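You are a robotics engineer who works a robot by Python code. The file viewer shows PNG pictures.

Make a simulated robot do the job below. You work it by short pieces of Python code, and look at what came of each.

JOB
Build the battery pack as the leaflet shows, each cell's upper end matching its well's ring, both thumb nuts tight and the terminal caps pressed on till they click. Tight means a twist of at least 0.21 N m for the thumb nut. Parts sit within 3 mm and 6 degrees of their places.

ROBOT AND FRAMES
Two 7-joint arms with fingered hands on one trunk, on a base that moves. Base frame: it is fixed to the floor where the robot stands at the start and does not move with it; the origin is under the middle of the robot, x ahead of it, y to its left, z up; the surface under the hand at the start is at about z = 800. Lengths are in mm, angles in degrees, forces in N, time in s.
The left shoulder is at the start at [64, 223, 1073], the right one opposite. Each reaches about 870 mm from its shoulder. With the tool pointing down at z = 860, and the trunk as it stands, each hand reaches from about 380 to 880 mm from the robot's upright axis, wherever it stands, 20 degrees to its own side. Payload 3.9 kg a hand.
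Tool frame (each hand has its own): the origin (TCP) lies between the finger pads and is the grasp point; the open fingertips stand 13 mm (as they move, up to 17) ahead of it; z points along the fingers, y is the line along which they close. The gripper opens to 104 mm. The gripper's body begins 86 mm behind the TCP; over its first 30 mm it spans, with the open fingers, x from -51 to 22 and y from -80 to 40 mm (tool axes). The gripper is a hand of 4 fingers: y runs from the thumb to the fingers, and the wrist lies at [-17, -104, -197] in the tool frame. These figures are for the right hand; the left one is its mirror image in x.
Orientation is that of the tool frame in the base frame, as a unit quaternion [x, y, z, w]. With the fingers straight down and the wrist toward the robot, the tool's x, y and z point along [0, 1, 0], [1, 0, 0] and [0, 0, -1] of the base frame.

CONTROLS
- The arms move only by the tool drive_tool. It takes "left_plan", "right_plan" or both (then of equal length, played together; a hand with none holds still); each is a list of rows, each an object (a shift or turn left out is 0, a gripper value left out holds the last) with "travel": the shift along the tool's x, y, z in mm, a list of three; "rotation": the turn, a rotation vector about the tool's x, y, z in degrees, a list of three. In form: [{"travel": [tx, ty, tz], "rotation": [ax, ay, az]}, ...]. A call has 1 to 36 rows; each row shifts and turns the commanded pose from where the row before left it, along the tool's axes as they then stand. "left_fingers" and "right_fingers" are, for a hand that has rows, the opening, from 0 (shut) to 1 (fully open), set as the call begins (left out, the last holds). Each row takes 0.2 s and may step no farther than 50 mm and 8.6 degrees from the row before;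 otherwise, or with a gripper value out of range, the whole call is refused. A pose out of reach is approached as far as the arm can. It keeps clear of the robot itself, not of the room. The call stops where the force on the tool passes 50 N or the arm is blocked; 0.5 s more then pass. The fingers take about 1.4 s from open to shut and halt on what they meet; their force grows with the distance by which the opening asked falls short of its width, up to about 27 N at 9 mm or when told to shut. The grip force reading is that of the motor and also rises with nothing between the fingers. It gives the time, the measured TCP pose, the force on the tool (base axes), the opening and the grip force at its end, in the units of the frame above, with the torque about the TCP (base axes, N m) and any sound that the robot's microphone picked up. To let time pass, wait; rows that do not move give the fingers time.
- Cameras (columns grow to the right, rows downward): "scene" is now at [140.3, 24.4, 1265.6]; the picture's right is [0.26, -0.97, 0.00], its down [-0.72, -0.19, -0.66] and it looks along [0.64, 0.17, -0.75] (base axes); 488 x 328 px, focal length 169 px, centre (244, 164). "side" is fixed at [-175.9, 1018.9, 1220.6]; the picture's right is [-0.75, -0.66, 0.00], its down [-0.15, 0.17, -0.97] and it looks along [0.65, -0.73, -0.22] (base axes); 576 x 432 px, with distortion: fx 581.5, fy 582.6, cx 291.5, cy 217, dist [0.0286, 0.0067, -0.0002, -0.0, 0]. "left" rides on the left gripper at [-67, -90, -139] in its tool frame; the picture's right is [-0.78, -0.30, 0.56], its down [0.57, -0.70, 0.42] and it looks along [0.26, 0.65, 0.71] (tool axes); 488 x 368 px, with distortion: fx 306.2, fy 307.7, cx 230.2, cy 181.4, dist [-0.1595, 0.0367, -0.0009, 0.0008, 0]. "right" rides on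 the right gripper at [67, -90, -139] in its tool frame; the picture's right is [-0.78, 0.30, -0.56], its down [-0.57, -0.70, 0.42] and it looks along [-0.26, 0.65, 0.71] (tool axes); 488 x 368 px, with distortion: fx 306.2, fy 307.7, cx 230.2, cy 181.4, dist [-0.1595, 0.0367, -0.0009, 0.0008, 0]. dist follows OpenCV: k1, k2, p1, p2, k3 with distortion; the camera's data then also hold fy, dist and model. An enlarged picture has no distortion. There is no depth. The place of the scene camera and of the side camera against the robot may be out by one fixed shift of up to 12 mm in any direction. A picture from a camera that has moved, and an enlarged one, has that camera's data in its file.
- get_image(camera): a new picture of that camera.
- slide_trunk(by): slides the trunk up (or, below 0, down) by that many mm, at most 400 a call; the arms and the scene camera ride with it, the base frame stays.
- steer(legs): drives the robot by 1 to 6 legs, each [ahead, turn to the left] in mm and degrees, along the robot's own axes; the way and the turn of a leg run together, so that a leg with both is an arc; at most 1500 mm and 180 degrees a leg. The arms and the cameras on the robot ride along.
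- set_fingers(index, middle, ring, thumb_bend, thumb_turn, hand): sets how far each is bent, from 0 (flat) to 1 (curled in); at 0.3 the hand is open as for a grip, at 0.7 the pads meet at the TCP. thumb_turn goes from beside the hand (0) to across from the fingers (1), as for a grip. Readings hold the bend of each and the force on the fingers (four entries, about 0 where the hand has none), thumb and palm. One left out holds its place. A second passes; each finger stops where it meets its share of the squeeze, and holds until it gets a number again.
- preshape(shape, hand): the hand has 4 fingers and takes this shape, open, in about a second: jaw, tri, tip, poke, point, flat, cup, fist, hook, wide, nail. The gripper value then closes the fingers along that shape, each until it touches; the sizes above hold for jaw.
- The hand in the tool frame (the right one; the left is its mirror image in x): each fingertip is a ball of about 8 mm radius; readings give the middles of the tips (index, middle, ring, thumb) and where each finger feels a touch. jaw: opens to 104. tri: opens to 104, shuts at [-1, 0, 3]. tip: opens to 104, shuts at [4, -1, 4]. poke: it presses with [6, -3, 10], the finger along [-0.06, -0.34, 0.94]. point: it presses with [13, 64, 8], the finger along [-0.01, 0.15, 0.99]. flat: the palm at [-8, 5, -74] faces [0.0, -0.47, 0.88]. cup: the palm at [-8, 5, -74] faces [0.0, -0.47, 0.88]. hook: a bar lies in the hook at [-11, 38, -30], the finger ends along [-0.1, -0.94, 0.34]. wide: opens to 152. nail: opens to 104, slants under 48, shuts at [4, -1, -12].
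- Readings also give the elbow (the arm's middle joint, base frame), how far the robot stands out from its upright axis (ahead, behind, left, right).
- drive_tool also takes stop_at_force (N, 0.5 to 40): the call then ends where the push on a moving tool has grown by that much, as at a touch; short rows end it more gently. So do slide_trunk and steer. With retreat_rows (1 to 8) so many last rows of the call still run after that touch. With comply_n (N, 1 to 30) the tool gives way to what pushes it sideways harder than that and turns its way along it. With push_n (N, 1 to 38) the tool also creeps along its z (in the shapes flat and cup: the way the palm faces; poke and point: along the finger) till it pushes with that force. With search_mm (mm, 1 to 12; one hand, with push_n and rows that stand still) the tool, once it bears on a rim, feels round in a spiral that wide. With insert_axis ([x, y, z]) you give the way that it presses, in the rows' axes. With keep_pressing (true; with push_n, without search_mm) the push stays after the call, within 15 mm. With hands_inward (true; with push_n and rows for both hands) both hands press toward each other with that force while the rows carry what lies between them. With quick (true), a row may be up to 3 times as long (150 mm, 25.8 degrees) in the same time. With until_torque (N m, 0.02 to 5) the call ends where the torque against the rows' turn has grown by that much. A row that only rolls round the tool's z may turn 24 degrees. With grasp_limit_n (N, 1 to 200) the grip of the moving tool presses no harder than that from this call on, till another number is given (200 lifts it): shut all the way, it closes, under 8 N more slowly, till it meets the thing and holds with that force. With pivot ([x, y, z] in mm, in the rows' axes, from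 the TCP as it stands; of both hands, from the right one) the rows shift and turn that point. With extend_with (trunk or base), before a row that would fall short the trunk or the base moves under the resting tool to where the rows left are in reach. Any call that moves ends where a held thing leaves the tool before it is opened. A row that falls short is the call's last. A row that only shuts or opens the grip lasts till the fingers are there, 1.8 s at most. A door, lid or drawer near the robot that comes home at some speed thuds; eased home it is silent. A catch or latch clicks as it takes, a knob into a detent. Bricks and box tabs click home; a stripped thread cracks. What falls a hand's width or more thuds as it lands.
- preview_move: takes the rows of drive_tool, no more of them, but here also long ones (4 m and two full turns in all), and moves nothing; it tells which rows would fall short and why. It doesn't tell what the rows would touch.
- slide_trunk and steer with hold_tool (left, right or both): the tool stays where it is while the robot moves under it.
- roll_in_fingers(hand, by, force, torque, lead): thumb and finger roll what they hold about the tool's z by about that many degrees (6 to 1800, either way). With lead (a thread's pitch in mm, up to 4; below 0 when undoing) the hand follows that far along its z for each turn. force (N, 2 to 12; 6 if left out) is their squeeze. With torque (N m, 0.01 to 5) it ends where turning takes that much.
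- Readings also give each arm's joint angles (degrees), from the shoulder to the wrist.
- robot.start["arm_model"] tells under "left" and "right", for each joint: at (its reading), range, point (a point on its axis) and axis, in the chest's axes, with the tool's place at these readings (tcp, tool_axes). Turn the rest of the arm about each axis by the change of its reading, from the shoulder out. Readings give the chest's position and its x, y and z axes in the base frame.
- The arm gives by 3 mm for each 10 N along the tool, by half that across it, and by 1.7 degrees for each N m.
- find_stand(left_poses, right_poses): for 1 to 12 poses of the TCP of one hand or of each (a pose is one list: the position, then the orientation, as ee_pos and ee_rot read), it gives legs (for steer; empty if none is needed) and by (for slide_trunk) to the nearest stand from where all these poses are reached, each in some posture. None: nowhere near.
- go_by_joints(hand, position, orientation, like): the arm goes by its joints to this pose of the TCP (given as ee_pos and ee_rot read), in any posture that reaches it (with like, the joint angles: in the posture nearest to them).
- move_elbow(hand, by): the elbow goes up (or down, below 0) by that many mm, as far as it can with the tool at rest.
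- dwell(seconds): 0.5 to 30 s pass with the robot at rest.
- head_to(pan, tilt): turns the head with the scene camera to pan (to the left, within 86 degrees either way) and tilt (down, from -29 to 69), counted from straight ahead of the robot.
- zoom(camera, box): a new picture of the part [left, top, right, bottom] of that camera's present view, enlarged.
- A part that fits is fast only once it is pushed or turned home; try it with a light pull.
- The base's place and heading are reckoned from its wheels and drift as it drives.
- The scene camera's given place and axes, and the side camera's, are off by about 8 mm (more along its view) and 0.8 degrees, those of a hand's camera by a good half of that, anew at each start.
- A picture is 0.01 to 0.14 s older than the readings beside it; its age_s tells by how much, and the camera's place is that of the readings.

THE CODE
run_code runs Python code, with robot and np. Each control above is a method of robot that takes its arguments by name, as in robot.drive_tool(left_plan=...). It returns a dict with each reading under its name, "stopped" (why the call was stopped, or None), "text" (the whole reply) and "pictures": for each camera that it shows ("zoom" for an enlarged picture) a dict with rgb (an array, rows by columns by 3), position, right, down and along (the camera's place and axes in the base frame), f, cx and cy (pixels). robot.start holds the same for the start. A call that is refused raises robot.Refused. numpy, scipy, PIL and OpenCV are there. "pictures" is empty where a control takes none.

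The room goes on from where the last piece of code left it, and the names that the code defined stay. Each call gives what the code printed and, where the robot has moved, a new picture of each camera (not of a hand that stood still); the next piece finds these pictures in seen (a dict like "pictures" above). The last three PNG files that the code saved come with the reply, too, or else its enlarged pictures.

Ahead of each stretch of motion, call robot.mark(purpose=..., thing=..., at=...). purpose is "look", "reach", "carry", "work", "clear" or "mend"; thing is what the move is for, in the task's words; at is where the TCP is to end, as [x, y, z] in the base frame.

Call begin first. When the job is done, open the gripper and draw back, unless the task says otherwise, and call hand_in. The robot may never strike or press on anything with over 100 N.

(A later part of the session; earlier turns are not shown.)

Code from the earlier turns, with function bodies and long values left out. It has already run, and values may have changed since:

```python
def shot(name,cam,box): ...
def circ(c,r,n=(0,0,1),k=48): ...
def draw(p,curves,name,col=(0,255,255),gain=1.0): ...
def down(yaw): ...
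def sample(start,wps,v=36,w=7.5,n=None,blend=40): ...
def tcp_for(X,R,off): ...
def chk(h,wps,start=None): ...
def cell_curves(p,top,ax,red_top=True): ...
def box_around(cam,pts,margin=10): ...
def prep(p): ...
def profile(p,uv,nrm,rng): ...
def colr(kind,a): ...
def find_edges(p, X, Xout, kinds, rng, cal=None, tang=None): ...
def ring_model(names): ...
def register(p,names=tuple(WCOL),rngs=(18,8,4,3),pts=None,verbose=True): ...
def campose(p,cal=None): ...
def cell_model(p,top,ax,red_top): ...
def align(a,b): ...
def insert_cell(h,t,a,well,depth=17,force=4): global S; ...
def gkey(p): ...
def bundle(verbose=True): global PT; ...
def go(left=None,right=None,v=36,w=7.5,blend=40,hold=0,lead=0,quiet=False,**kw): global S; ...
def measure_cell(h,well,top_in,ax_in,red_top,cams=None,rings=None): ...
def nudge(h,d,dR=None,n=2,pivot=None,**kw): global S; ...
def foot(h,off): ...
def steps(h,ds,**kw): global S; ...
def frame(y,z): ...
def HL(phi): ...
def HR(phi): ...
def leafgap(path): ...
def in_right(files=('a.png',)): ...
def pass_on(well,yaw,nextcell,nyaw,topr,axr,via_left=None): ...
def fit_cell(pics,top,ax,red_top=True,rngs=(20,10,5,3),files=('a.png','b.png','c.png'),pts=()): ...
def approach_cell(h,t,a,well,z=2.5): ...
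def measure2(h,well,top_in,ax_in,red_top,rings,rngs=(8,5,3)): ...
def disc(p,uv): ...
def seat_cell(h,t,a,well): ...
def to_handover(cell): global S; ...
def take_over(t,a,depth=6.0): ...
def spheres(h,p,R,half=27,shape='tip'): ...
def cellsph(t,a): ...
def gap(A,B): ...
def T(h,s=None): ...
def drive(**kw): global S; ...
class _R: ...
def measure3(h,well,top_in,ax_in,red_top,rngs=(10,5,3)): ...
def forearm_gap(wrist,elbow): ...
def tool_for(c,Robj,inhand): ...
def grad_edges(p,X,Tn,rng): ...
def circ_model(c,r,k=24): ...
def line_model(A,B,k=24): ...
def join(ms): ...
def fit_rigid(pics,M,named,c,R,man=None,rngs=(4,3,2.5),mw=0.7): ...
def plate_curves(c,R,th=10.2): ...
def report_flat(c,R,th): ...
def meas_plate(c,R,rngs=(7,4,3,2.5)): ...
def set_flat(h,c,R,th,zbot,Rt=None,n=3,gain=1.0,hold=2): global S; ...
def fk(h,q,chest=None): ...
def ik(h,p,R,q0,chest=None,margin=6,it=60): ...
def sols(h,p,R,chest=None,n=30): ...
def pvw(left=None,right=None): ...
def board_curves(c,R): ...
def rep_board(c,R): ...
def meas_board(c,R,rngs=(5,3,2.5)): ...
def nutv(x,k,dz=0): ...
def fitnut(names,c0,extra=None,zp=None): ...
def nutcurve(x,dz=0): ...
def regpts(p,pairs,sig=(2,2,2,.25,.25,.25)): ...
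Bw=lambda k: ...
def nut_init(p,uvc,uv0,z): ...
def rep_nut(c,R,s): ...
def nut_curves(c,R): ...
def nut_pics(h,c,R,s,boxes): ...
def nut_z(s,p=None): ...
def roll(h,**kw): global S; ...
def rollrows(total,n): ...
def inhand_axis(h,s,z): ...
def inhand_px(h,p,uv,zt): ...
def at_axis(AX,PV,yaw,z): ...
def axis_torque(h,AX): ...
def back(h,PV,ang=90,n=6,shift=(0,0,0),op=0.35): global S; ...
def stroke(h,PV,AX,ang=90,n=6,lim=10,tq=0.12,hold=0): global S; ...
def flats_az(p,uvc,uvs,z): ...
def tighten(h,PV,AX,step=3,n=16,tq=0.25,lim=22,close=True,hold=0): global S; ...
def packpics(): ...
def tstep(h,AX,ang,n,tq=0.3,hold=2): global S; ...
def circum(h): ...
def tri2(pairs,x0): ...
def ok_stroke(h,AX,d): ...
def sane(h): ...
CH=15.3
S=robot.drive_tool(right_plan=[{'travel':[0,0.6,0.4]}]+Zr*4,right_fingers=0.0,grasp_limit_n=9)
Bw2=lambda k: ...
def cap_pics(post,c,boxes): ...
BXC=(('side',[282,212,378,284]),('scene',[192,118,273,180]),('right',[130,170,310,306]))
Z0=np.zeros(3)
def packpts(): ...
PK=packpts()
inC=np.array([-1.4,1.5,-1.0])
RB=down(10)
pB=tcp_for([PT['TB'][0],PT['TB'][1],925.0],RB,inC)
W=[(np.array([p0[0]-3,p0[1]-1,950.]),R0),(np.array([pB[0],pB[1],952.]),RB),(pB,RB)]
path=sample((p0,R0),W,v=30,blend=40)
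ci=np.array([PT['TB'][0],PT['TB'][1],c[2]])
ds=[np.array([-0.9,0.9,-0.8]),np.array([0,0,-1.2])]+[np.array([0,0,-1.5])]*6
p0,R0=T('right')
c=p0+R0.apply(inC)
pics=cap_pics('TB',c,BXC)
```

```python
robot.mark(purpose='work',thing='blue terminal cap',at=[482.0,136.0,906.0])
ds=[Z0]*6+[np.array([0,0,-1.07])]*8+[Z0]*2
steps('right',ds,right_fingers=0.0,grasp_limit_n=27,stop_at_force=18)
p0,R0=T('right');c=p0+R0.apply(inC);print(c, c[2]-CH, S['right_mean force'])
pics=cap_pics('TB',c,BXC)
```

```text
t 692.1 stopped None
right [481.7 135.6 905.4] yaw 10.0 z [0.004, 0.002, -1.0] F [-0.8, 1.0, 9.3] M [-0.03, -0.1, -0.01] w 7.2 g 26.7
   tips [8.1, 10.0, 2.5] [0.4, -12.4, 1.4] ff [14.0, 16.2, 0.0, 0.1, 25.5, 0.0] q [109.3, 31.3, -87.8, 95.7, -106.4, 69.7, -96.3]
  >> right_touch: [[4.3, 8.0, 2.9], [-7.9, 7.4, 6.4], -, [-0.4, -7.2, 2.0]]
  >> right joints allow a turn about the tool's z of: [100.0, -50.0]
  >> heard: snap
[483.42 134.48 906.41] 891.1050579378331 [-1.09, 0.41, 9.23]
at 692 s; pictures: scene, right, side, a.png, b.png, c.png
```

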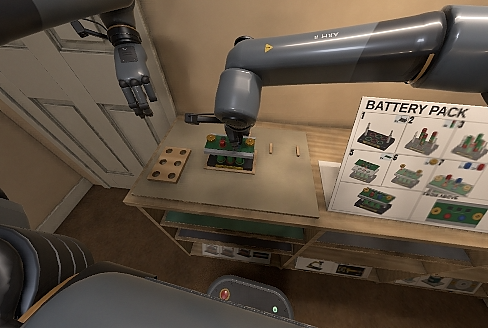

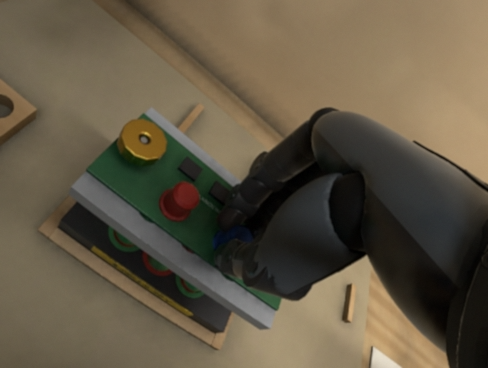

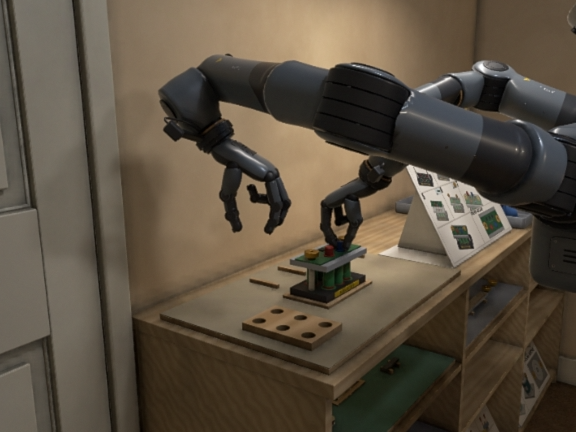

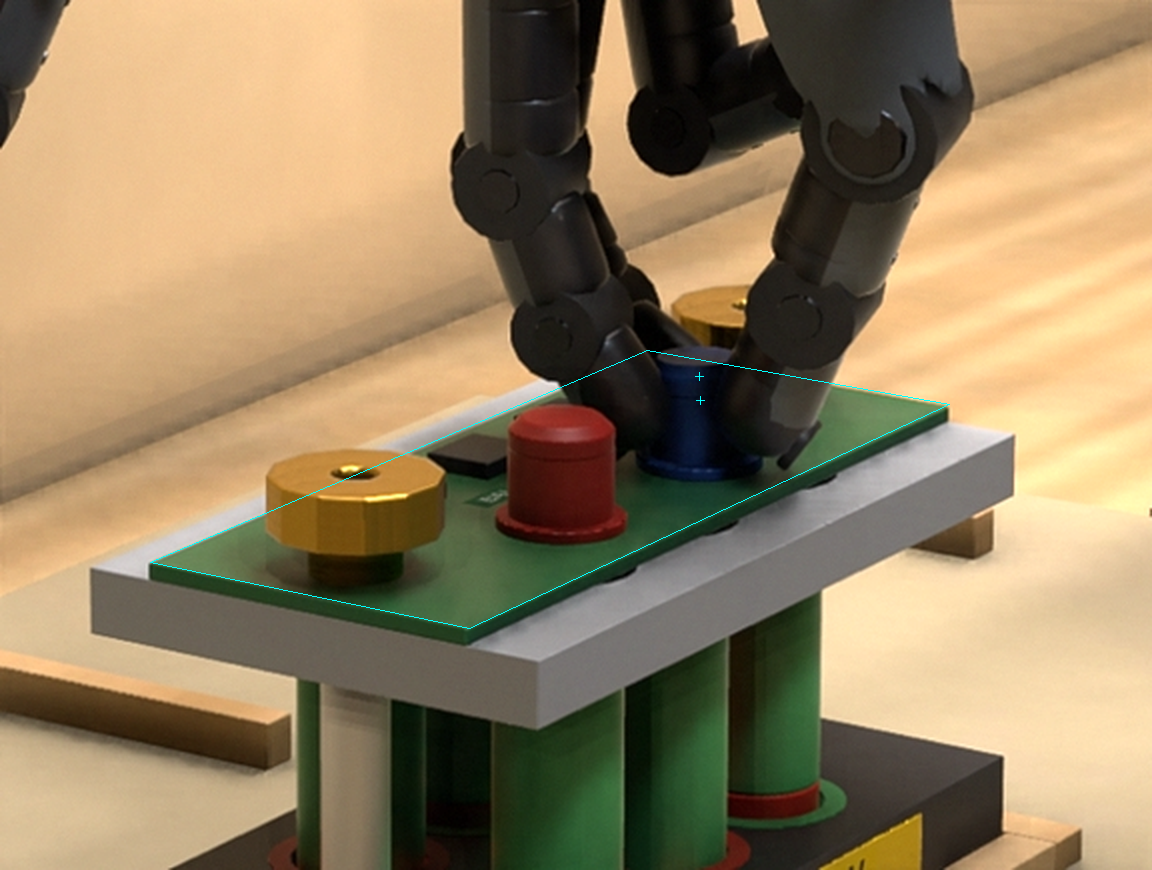

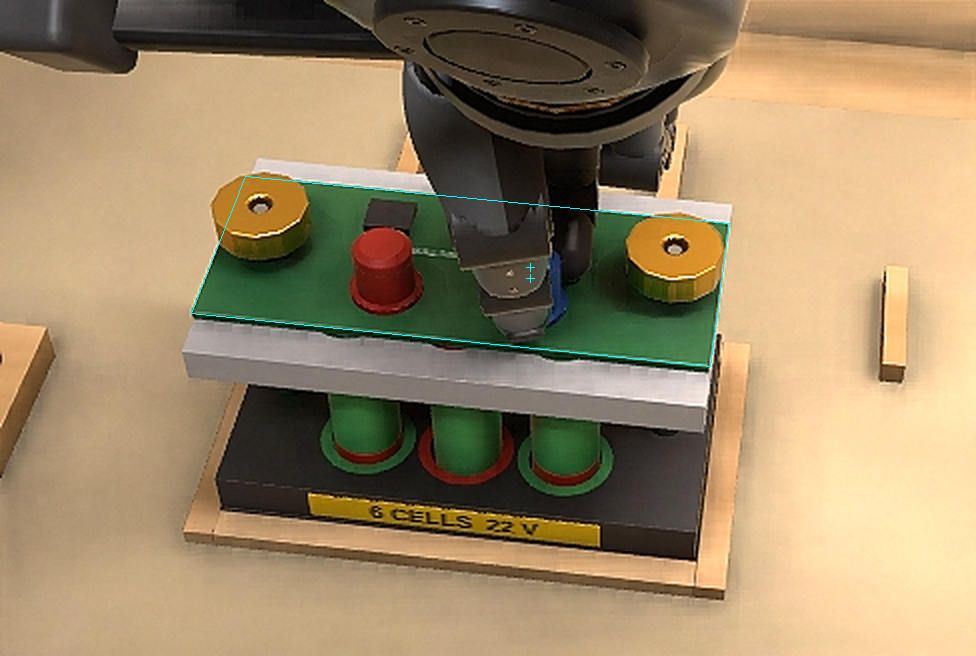

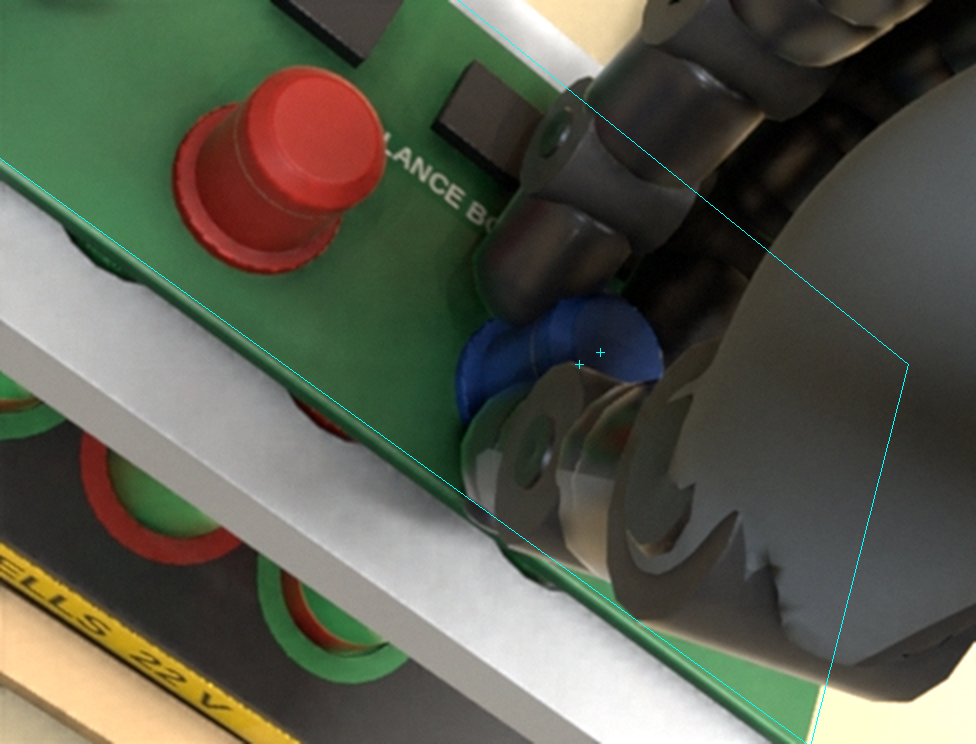

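```python
robot.mark(purpose='work',thing='blue terminal cap',at=[481.9,135.7,908.5])
ds=[np.array([0,0,2.0])]*2+[np.array([0.1,0,1.15])]*4+[Z0]*3
steps('right',ds,right_fingers=0.0,grasp_limit_n=6)
p0,R0=T('right');c=p0+R0.apply(inC);print(c, c[2]-CH, S['right_mean force'])
pics=cap_pics('TB',c,BXC[:1])
```

```text
t 694.0 stopped None
right [482.1 136.2 908.3] yaw 10.0 z [-0.002, 0.001, -1.0] F [-0.7, -0.7, -3.0] M [0.03, -0.02, 0.03] w 8.6 g 5.9
   tips [8.6, 10.3, 3.6] [-0.3, -14.0, 3.7] ff [4.3, 4.0, 0.1, 0.0, 4.8, 0.0] q [109.5, 31.5, -87.5, 95.5, -105.7, 70.0, -96.9]
  >> right_touch: [[4.1, 6.8, 3.9], [-7.2, 7.5, 4.5], -, [-0.2, -7.0, 2.7]]
  >> right joints allow a turn about the tool's z of: [100.0, -50.0]
[483.82 135.08 909.3 ] 893.9959250394419 [-0.36, -0.33, -3.07]
at 694 s; pictures: scene, side, a.png
```

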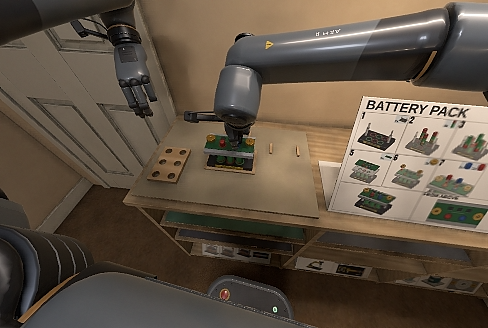

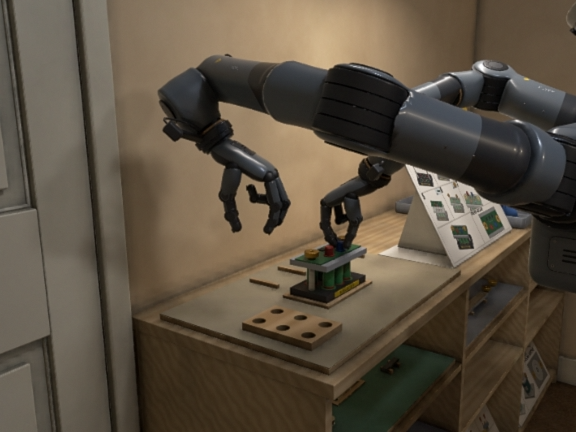

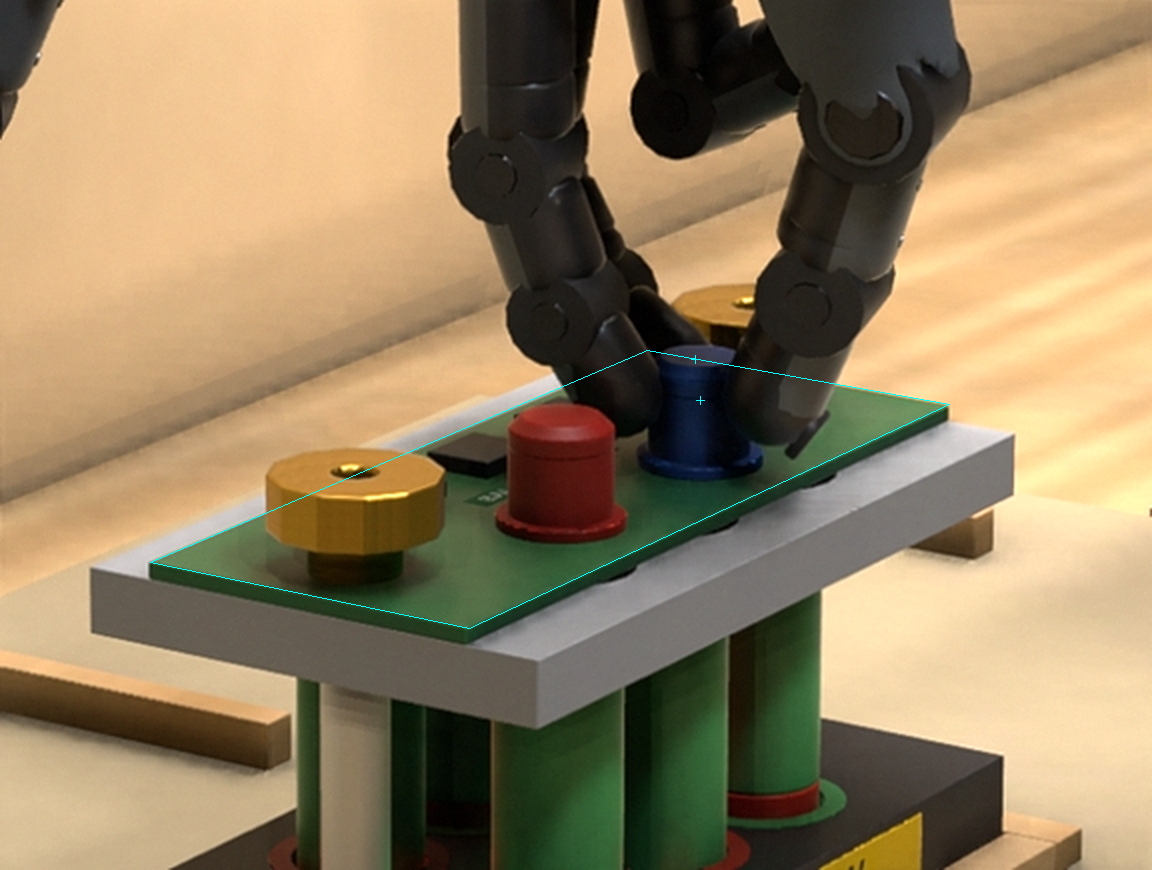

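```python
END=np.array([495.,115.,1030.])
robot.mark(purpose='clear',thing='battery pack',at=[float(x) for x in END])
steps('right',[Z0,Z0,np.array([0,0,1.0])],right_fingers=0.25)
if S['right_gripper_width']>20 and abs(S['right_force'][2])<2:
    p0,R0=T('right')
    W=[(np.array([p0[0],p0[1],960.]),R0),(END,R0)]
    print(leafgap(sample((p0,R0),W)))
    go(right=W,v=32,blend=40,right_fingers=0.45)
    a=shot('fin_side','side',[270,222,390,312]);draw(a,[],'a.png',gain=1.5)
    b=shot('fin_scene','scene',[192,120,273,182]);draw(b,[],'b.png',gain=1.3)
    c_=shot('fin_leaf','scene',[325,90,488,240]);draw(c_,[],'c.png',gain=1.1)
```

```text
t 695.9 stopped None
right [483.6 136.  909.1] yaw 10.0 z [-0.002, 0.001, -1.0] F [0.3, 0.4, -0.5] M [0.03, 0.02, 0.02] w 25.7 g 0.0
   tips [9.1, 21.0, 4.4] [-0.1, -21.6, 2.8] ff [0.1, 0.1, 0.2, 0.0, 0.0, 0.1] q [109.6, 31.7, -87.4, 95.6, -105.6, 70.1, -97.0]
  >> right joints allow a turn about the tool's z of: [100.0, -50.0]
[266, 265, 261, 255, 252, 252]
t 697.5 stopped None
right [ 495.   113.8 1032.6] yaw 10.0 z [-0.002, 0.001, -1.0] F [-0.5, -0.2, 0.3] M [0.01, 0.0, -0.01] w 44.0 g 0.0
   tips [9.9, 31.1, 3.4] [-0.4, -32.0, 3.1] ff [0.0, 0.0, 0.0, 0.1, 0.0, 0.0] q [115.3, 39.9, -79.6, 91.8, -94.8, 77.1, -110.3]
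  >> right joints allow a turn about the tool's z of: [80.0, -50.0]
   err right [ 0.  -1.2  2.6] [0. 0. 0.]
at 697 s; pictures: scene, right, side, a.png, b.png, c.png
```

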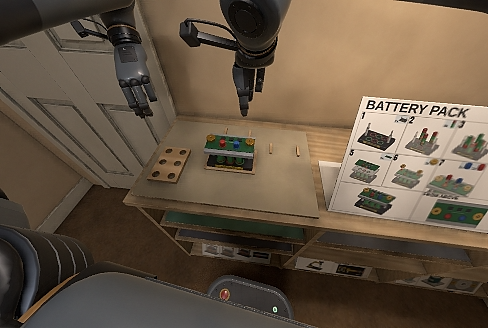

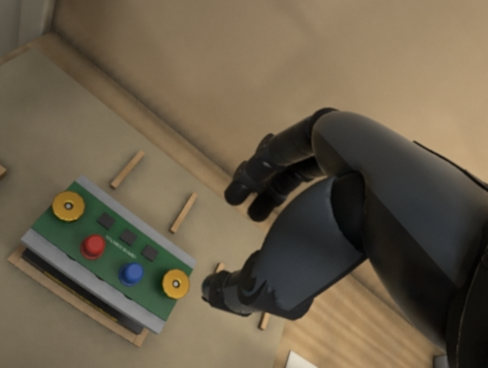

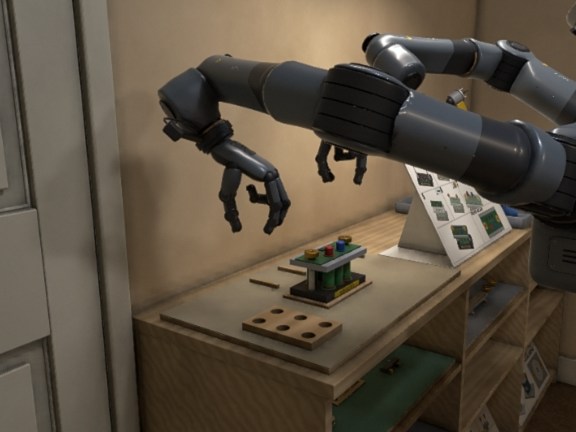

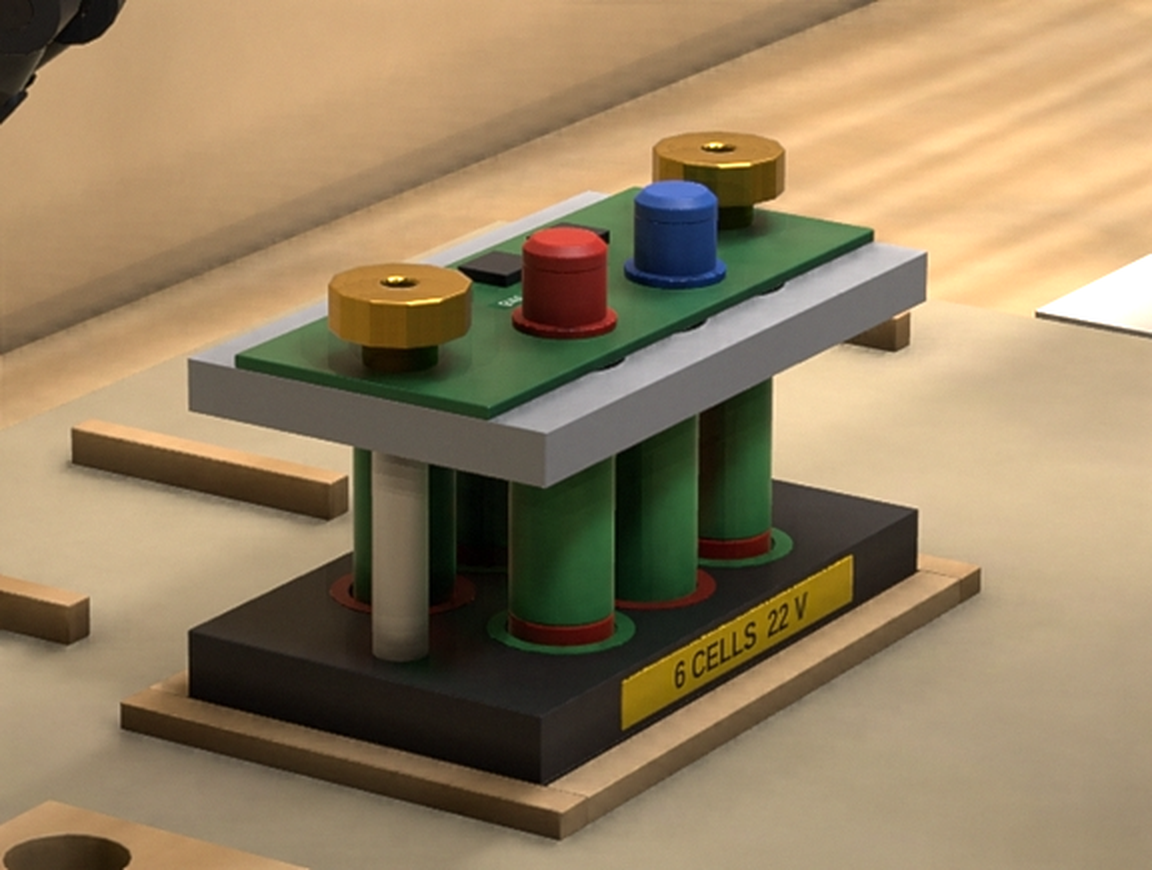

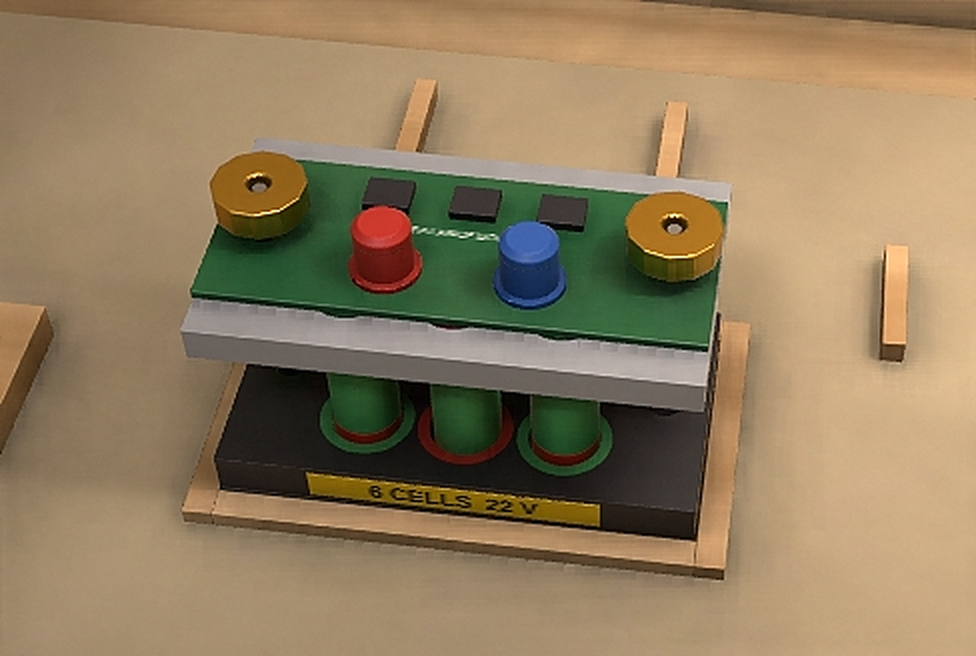

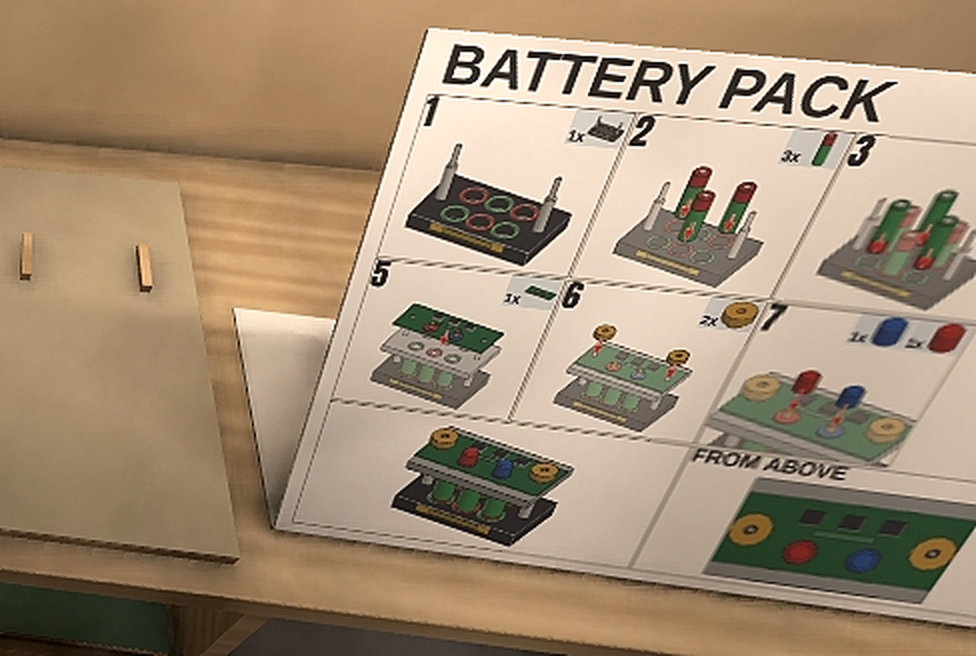

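Request:
hand_in()

```text
Handed in.
```

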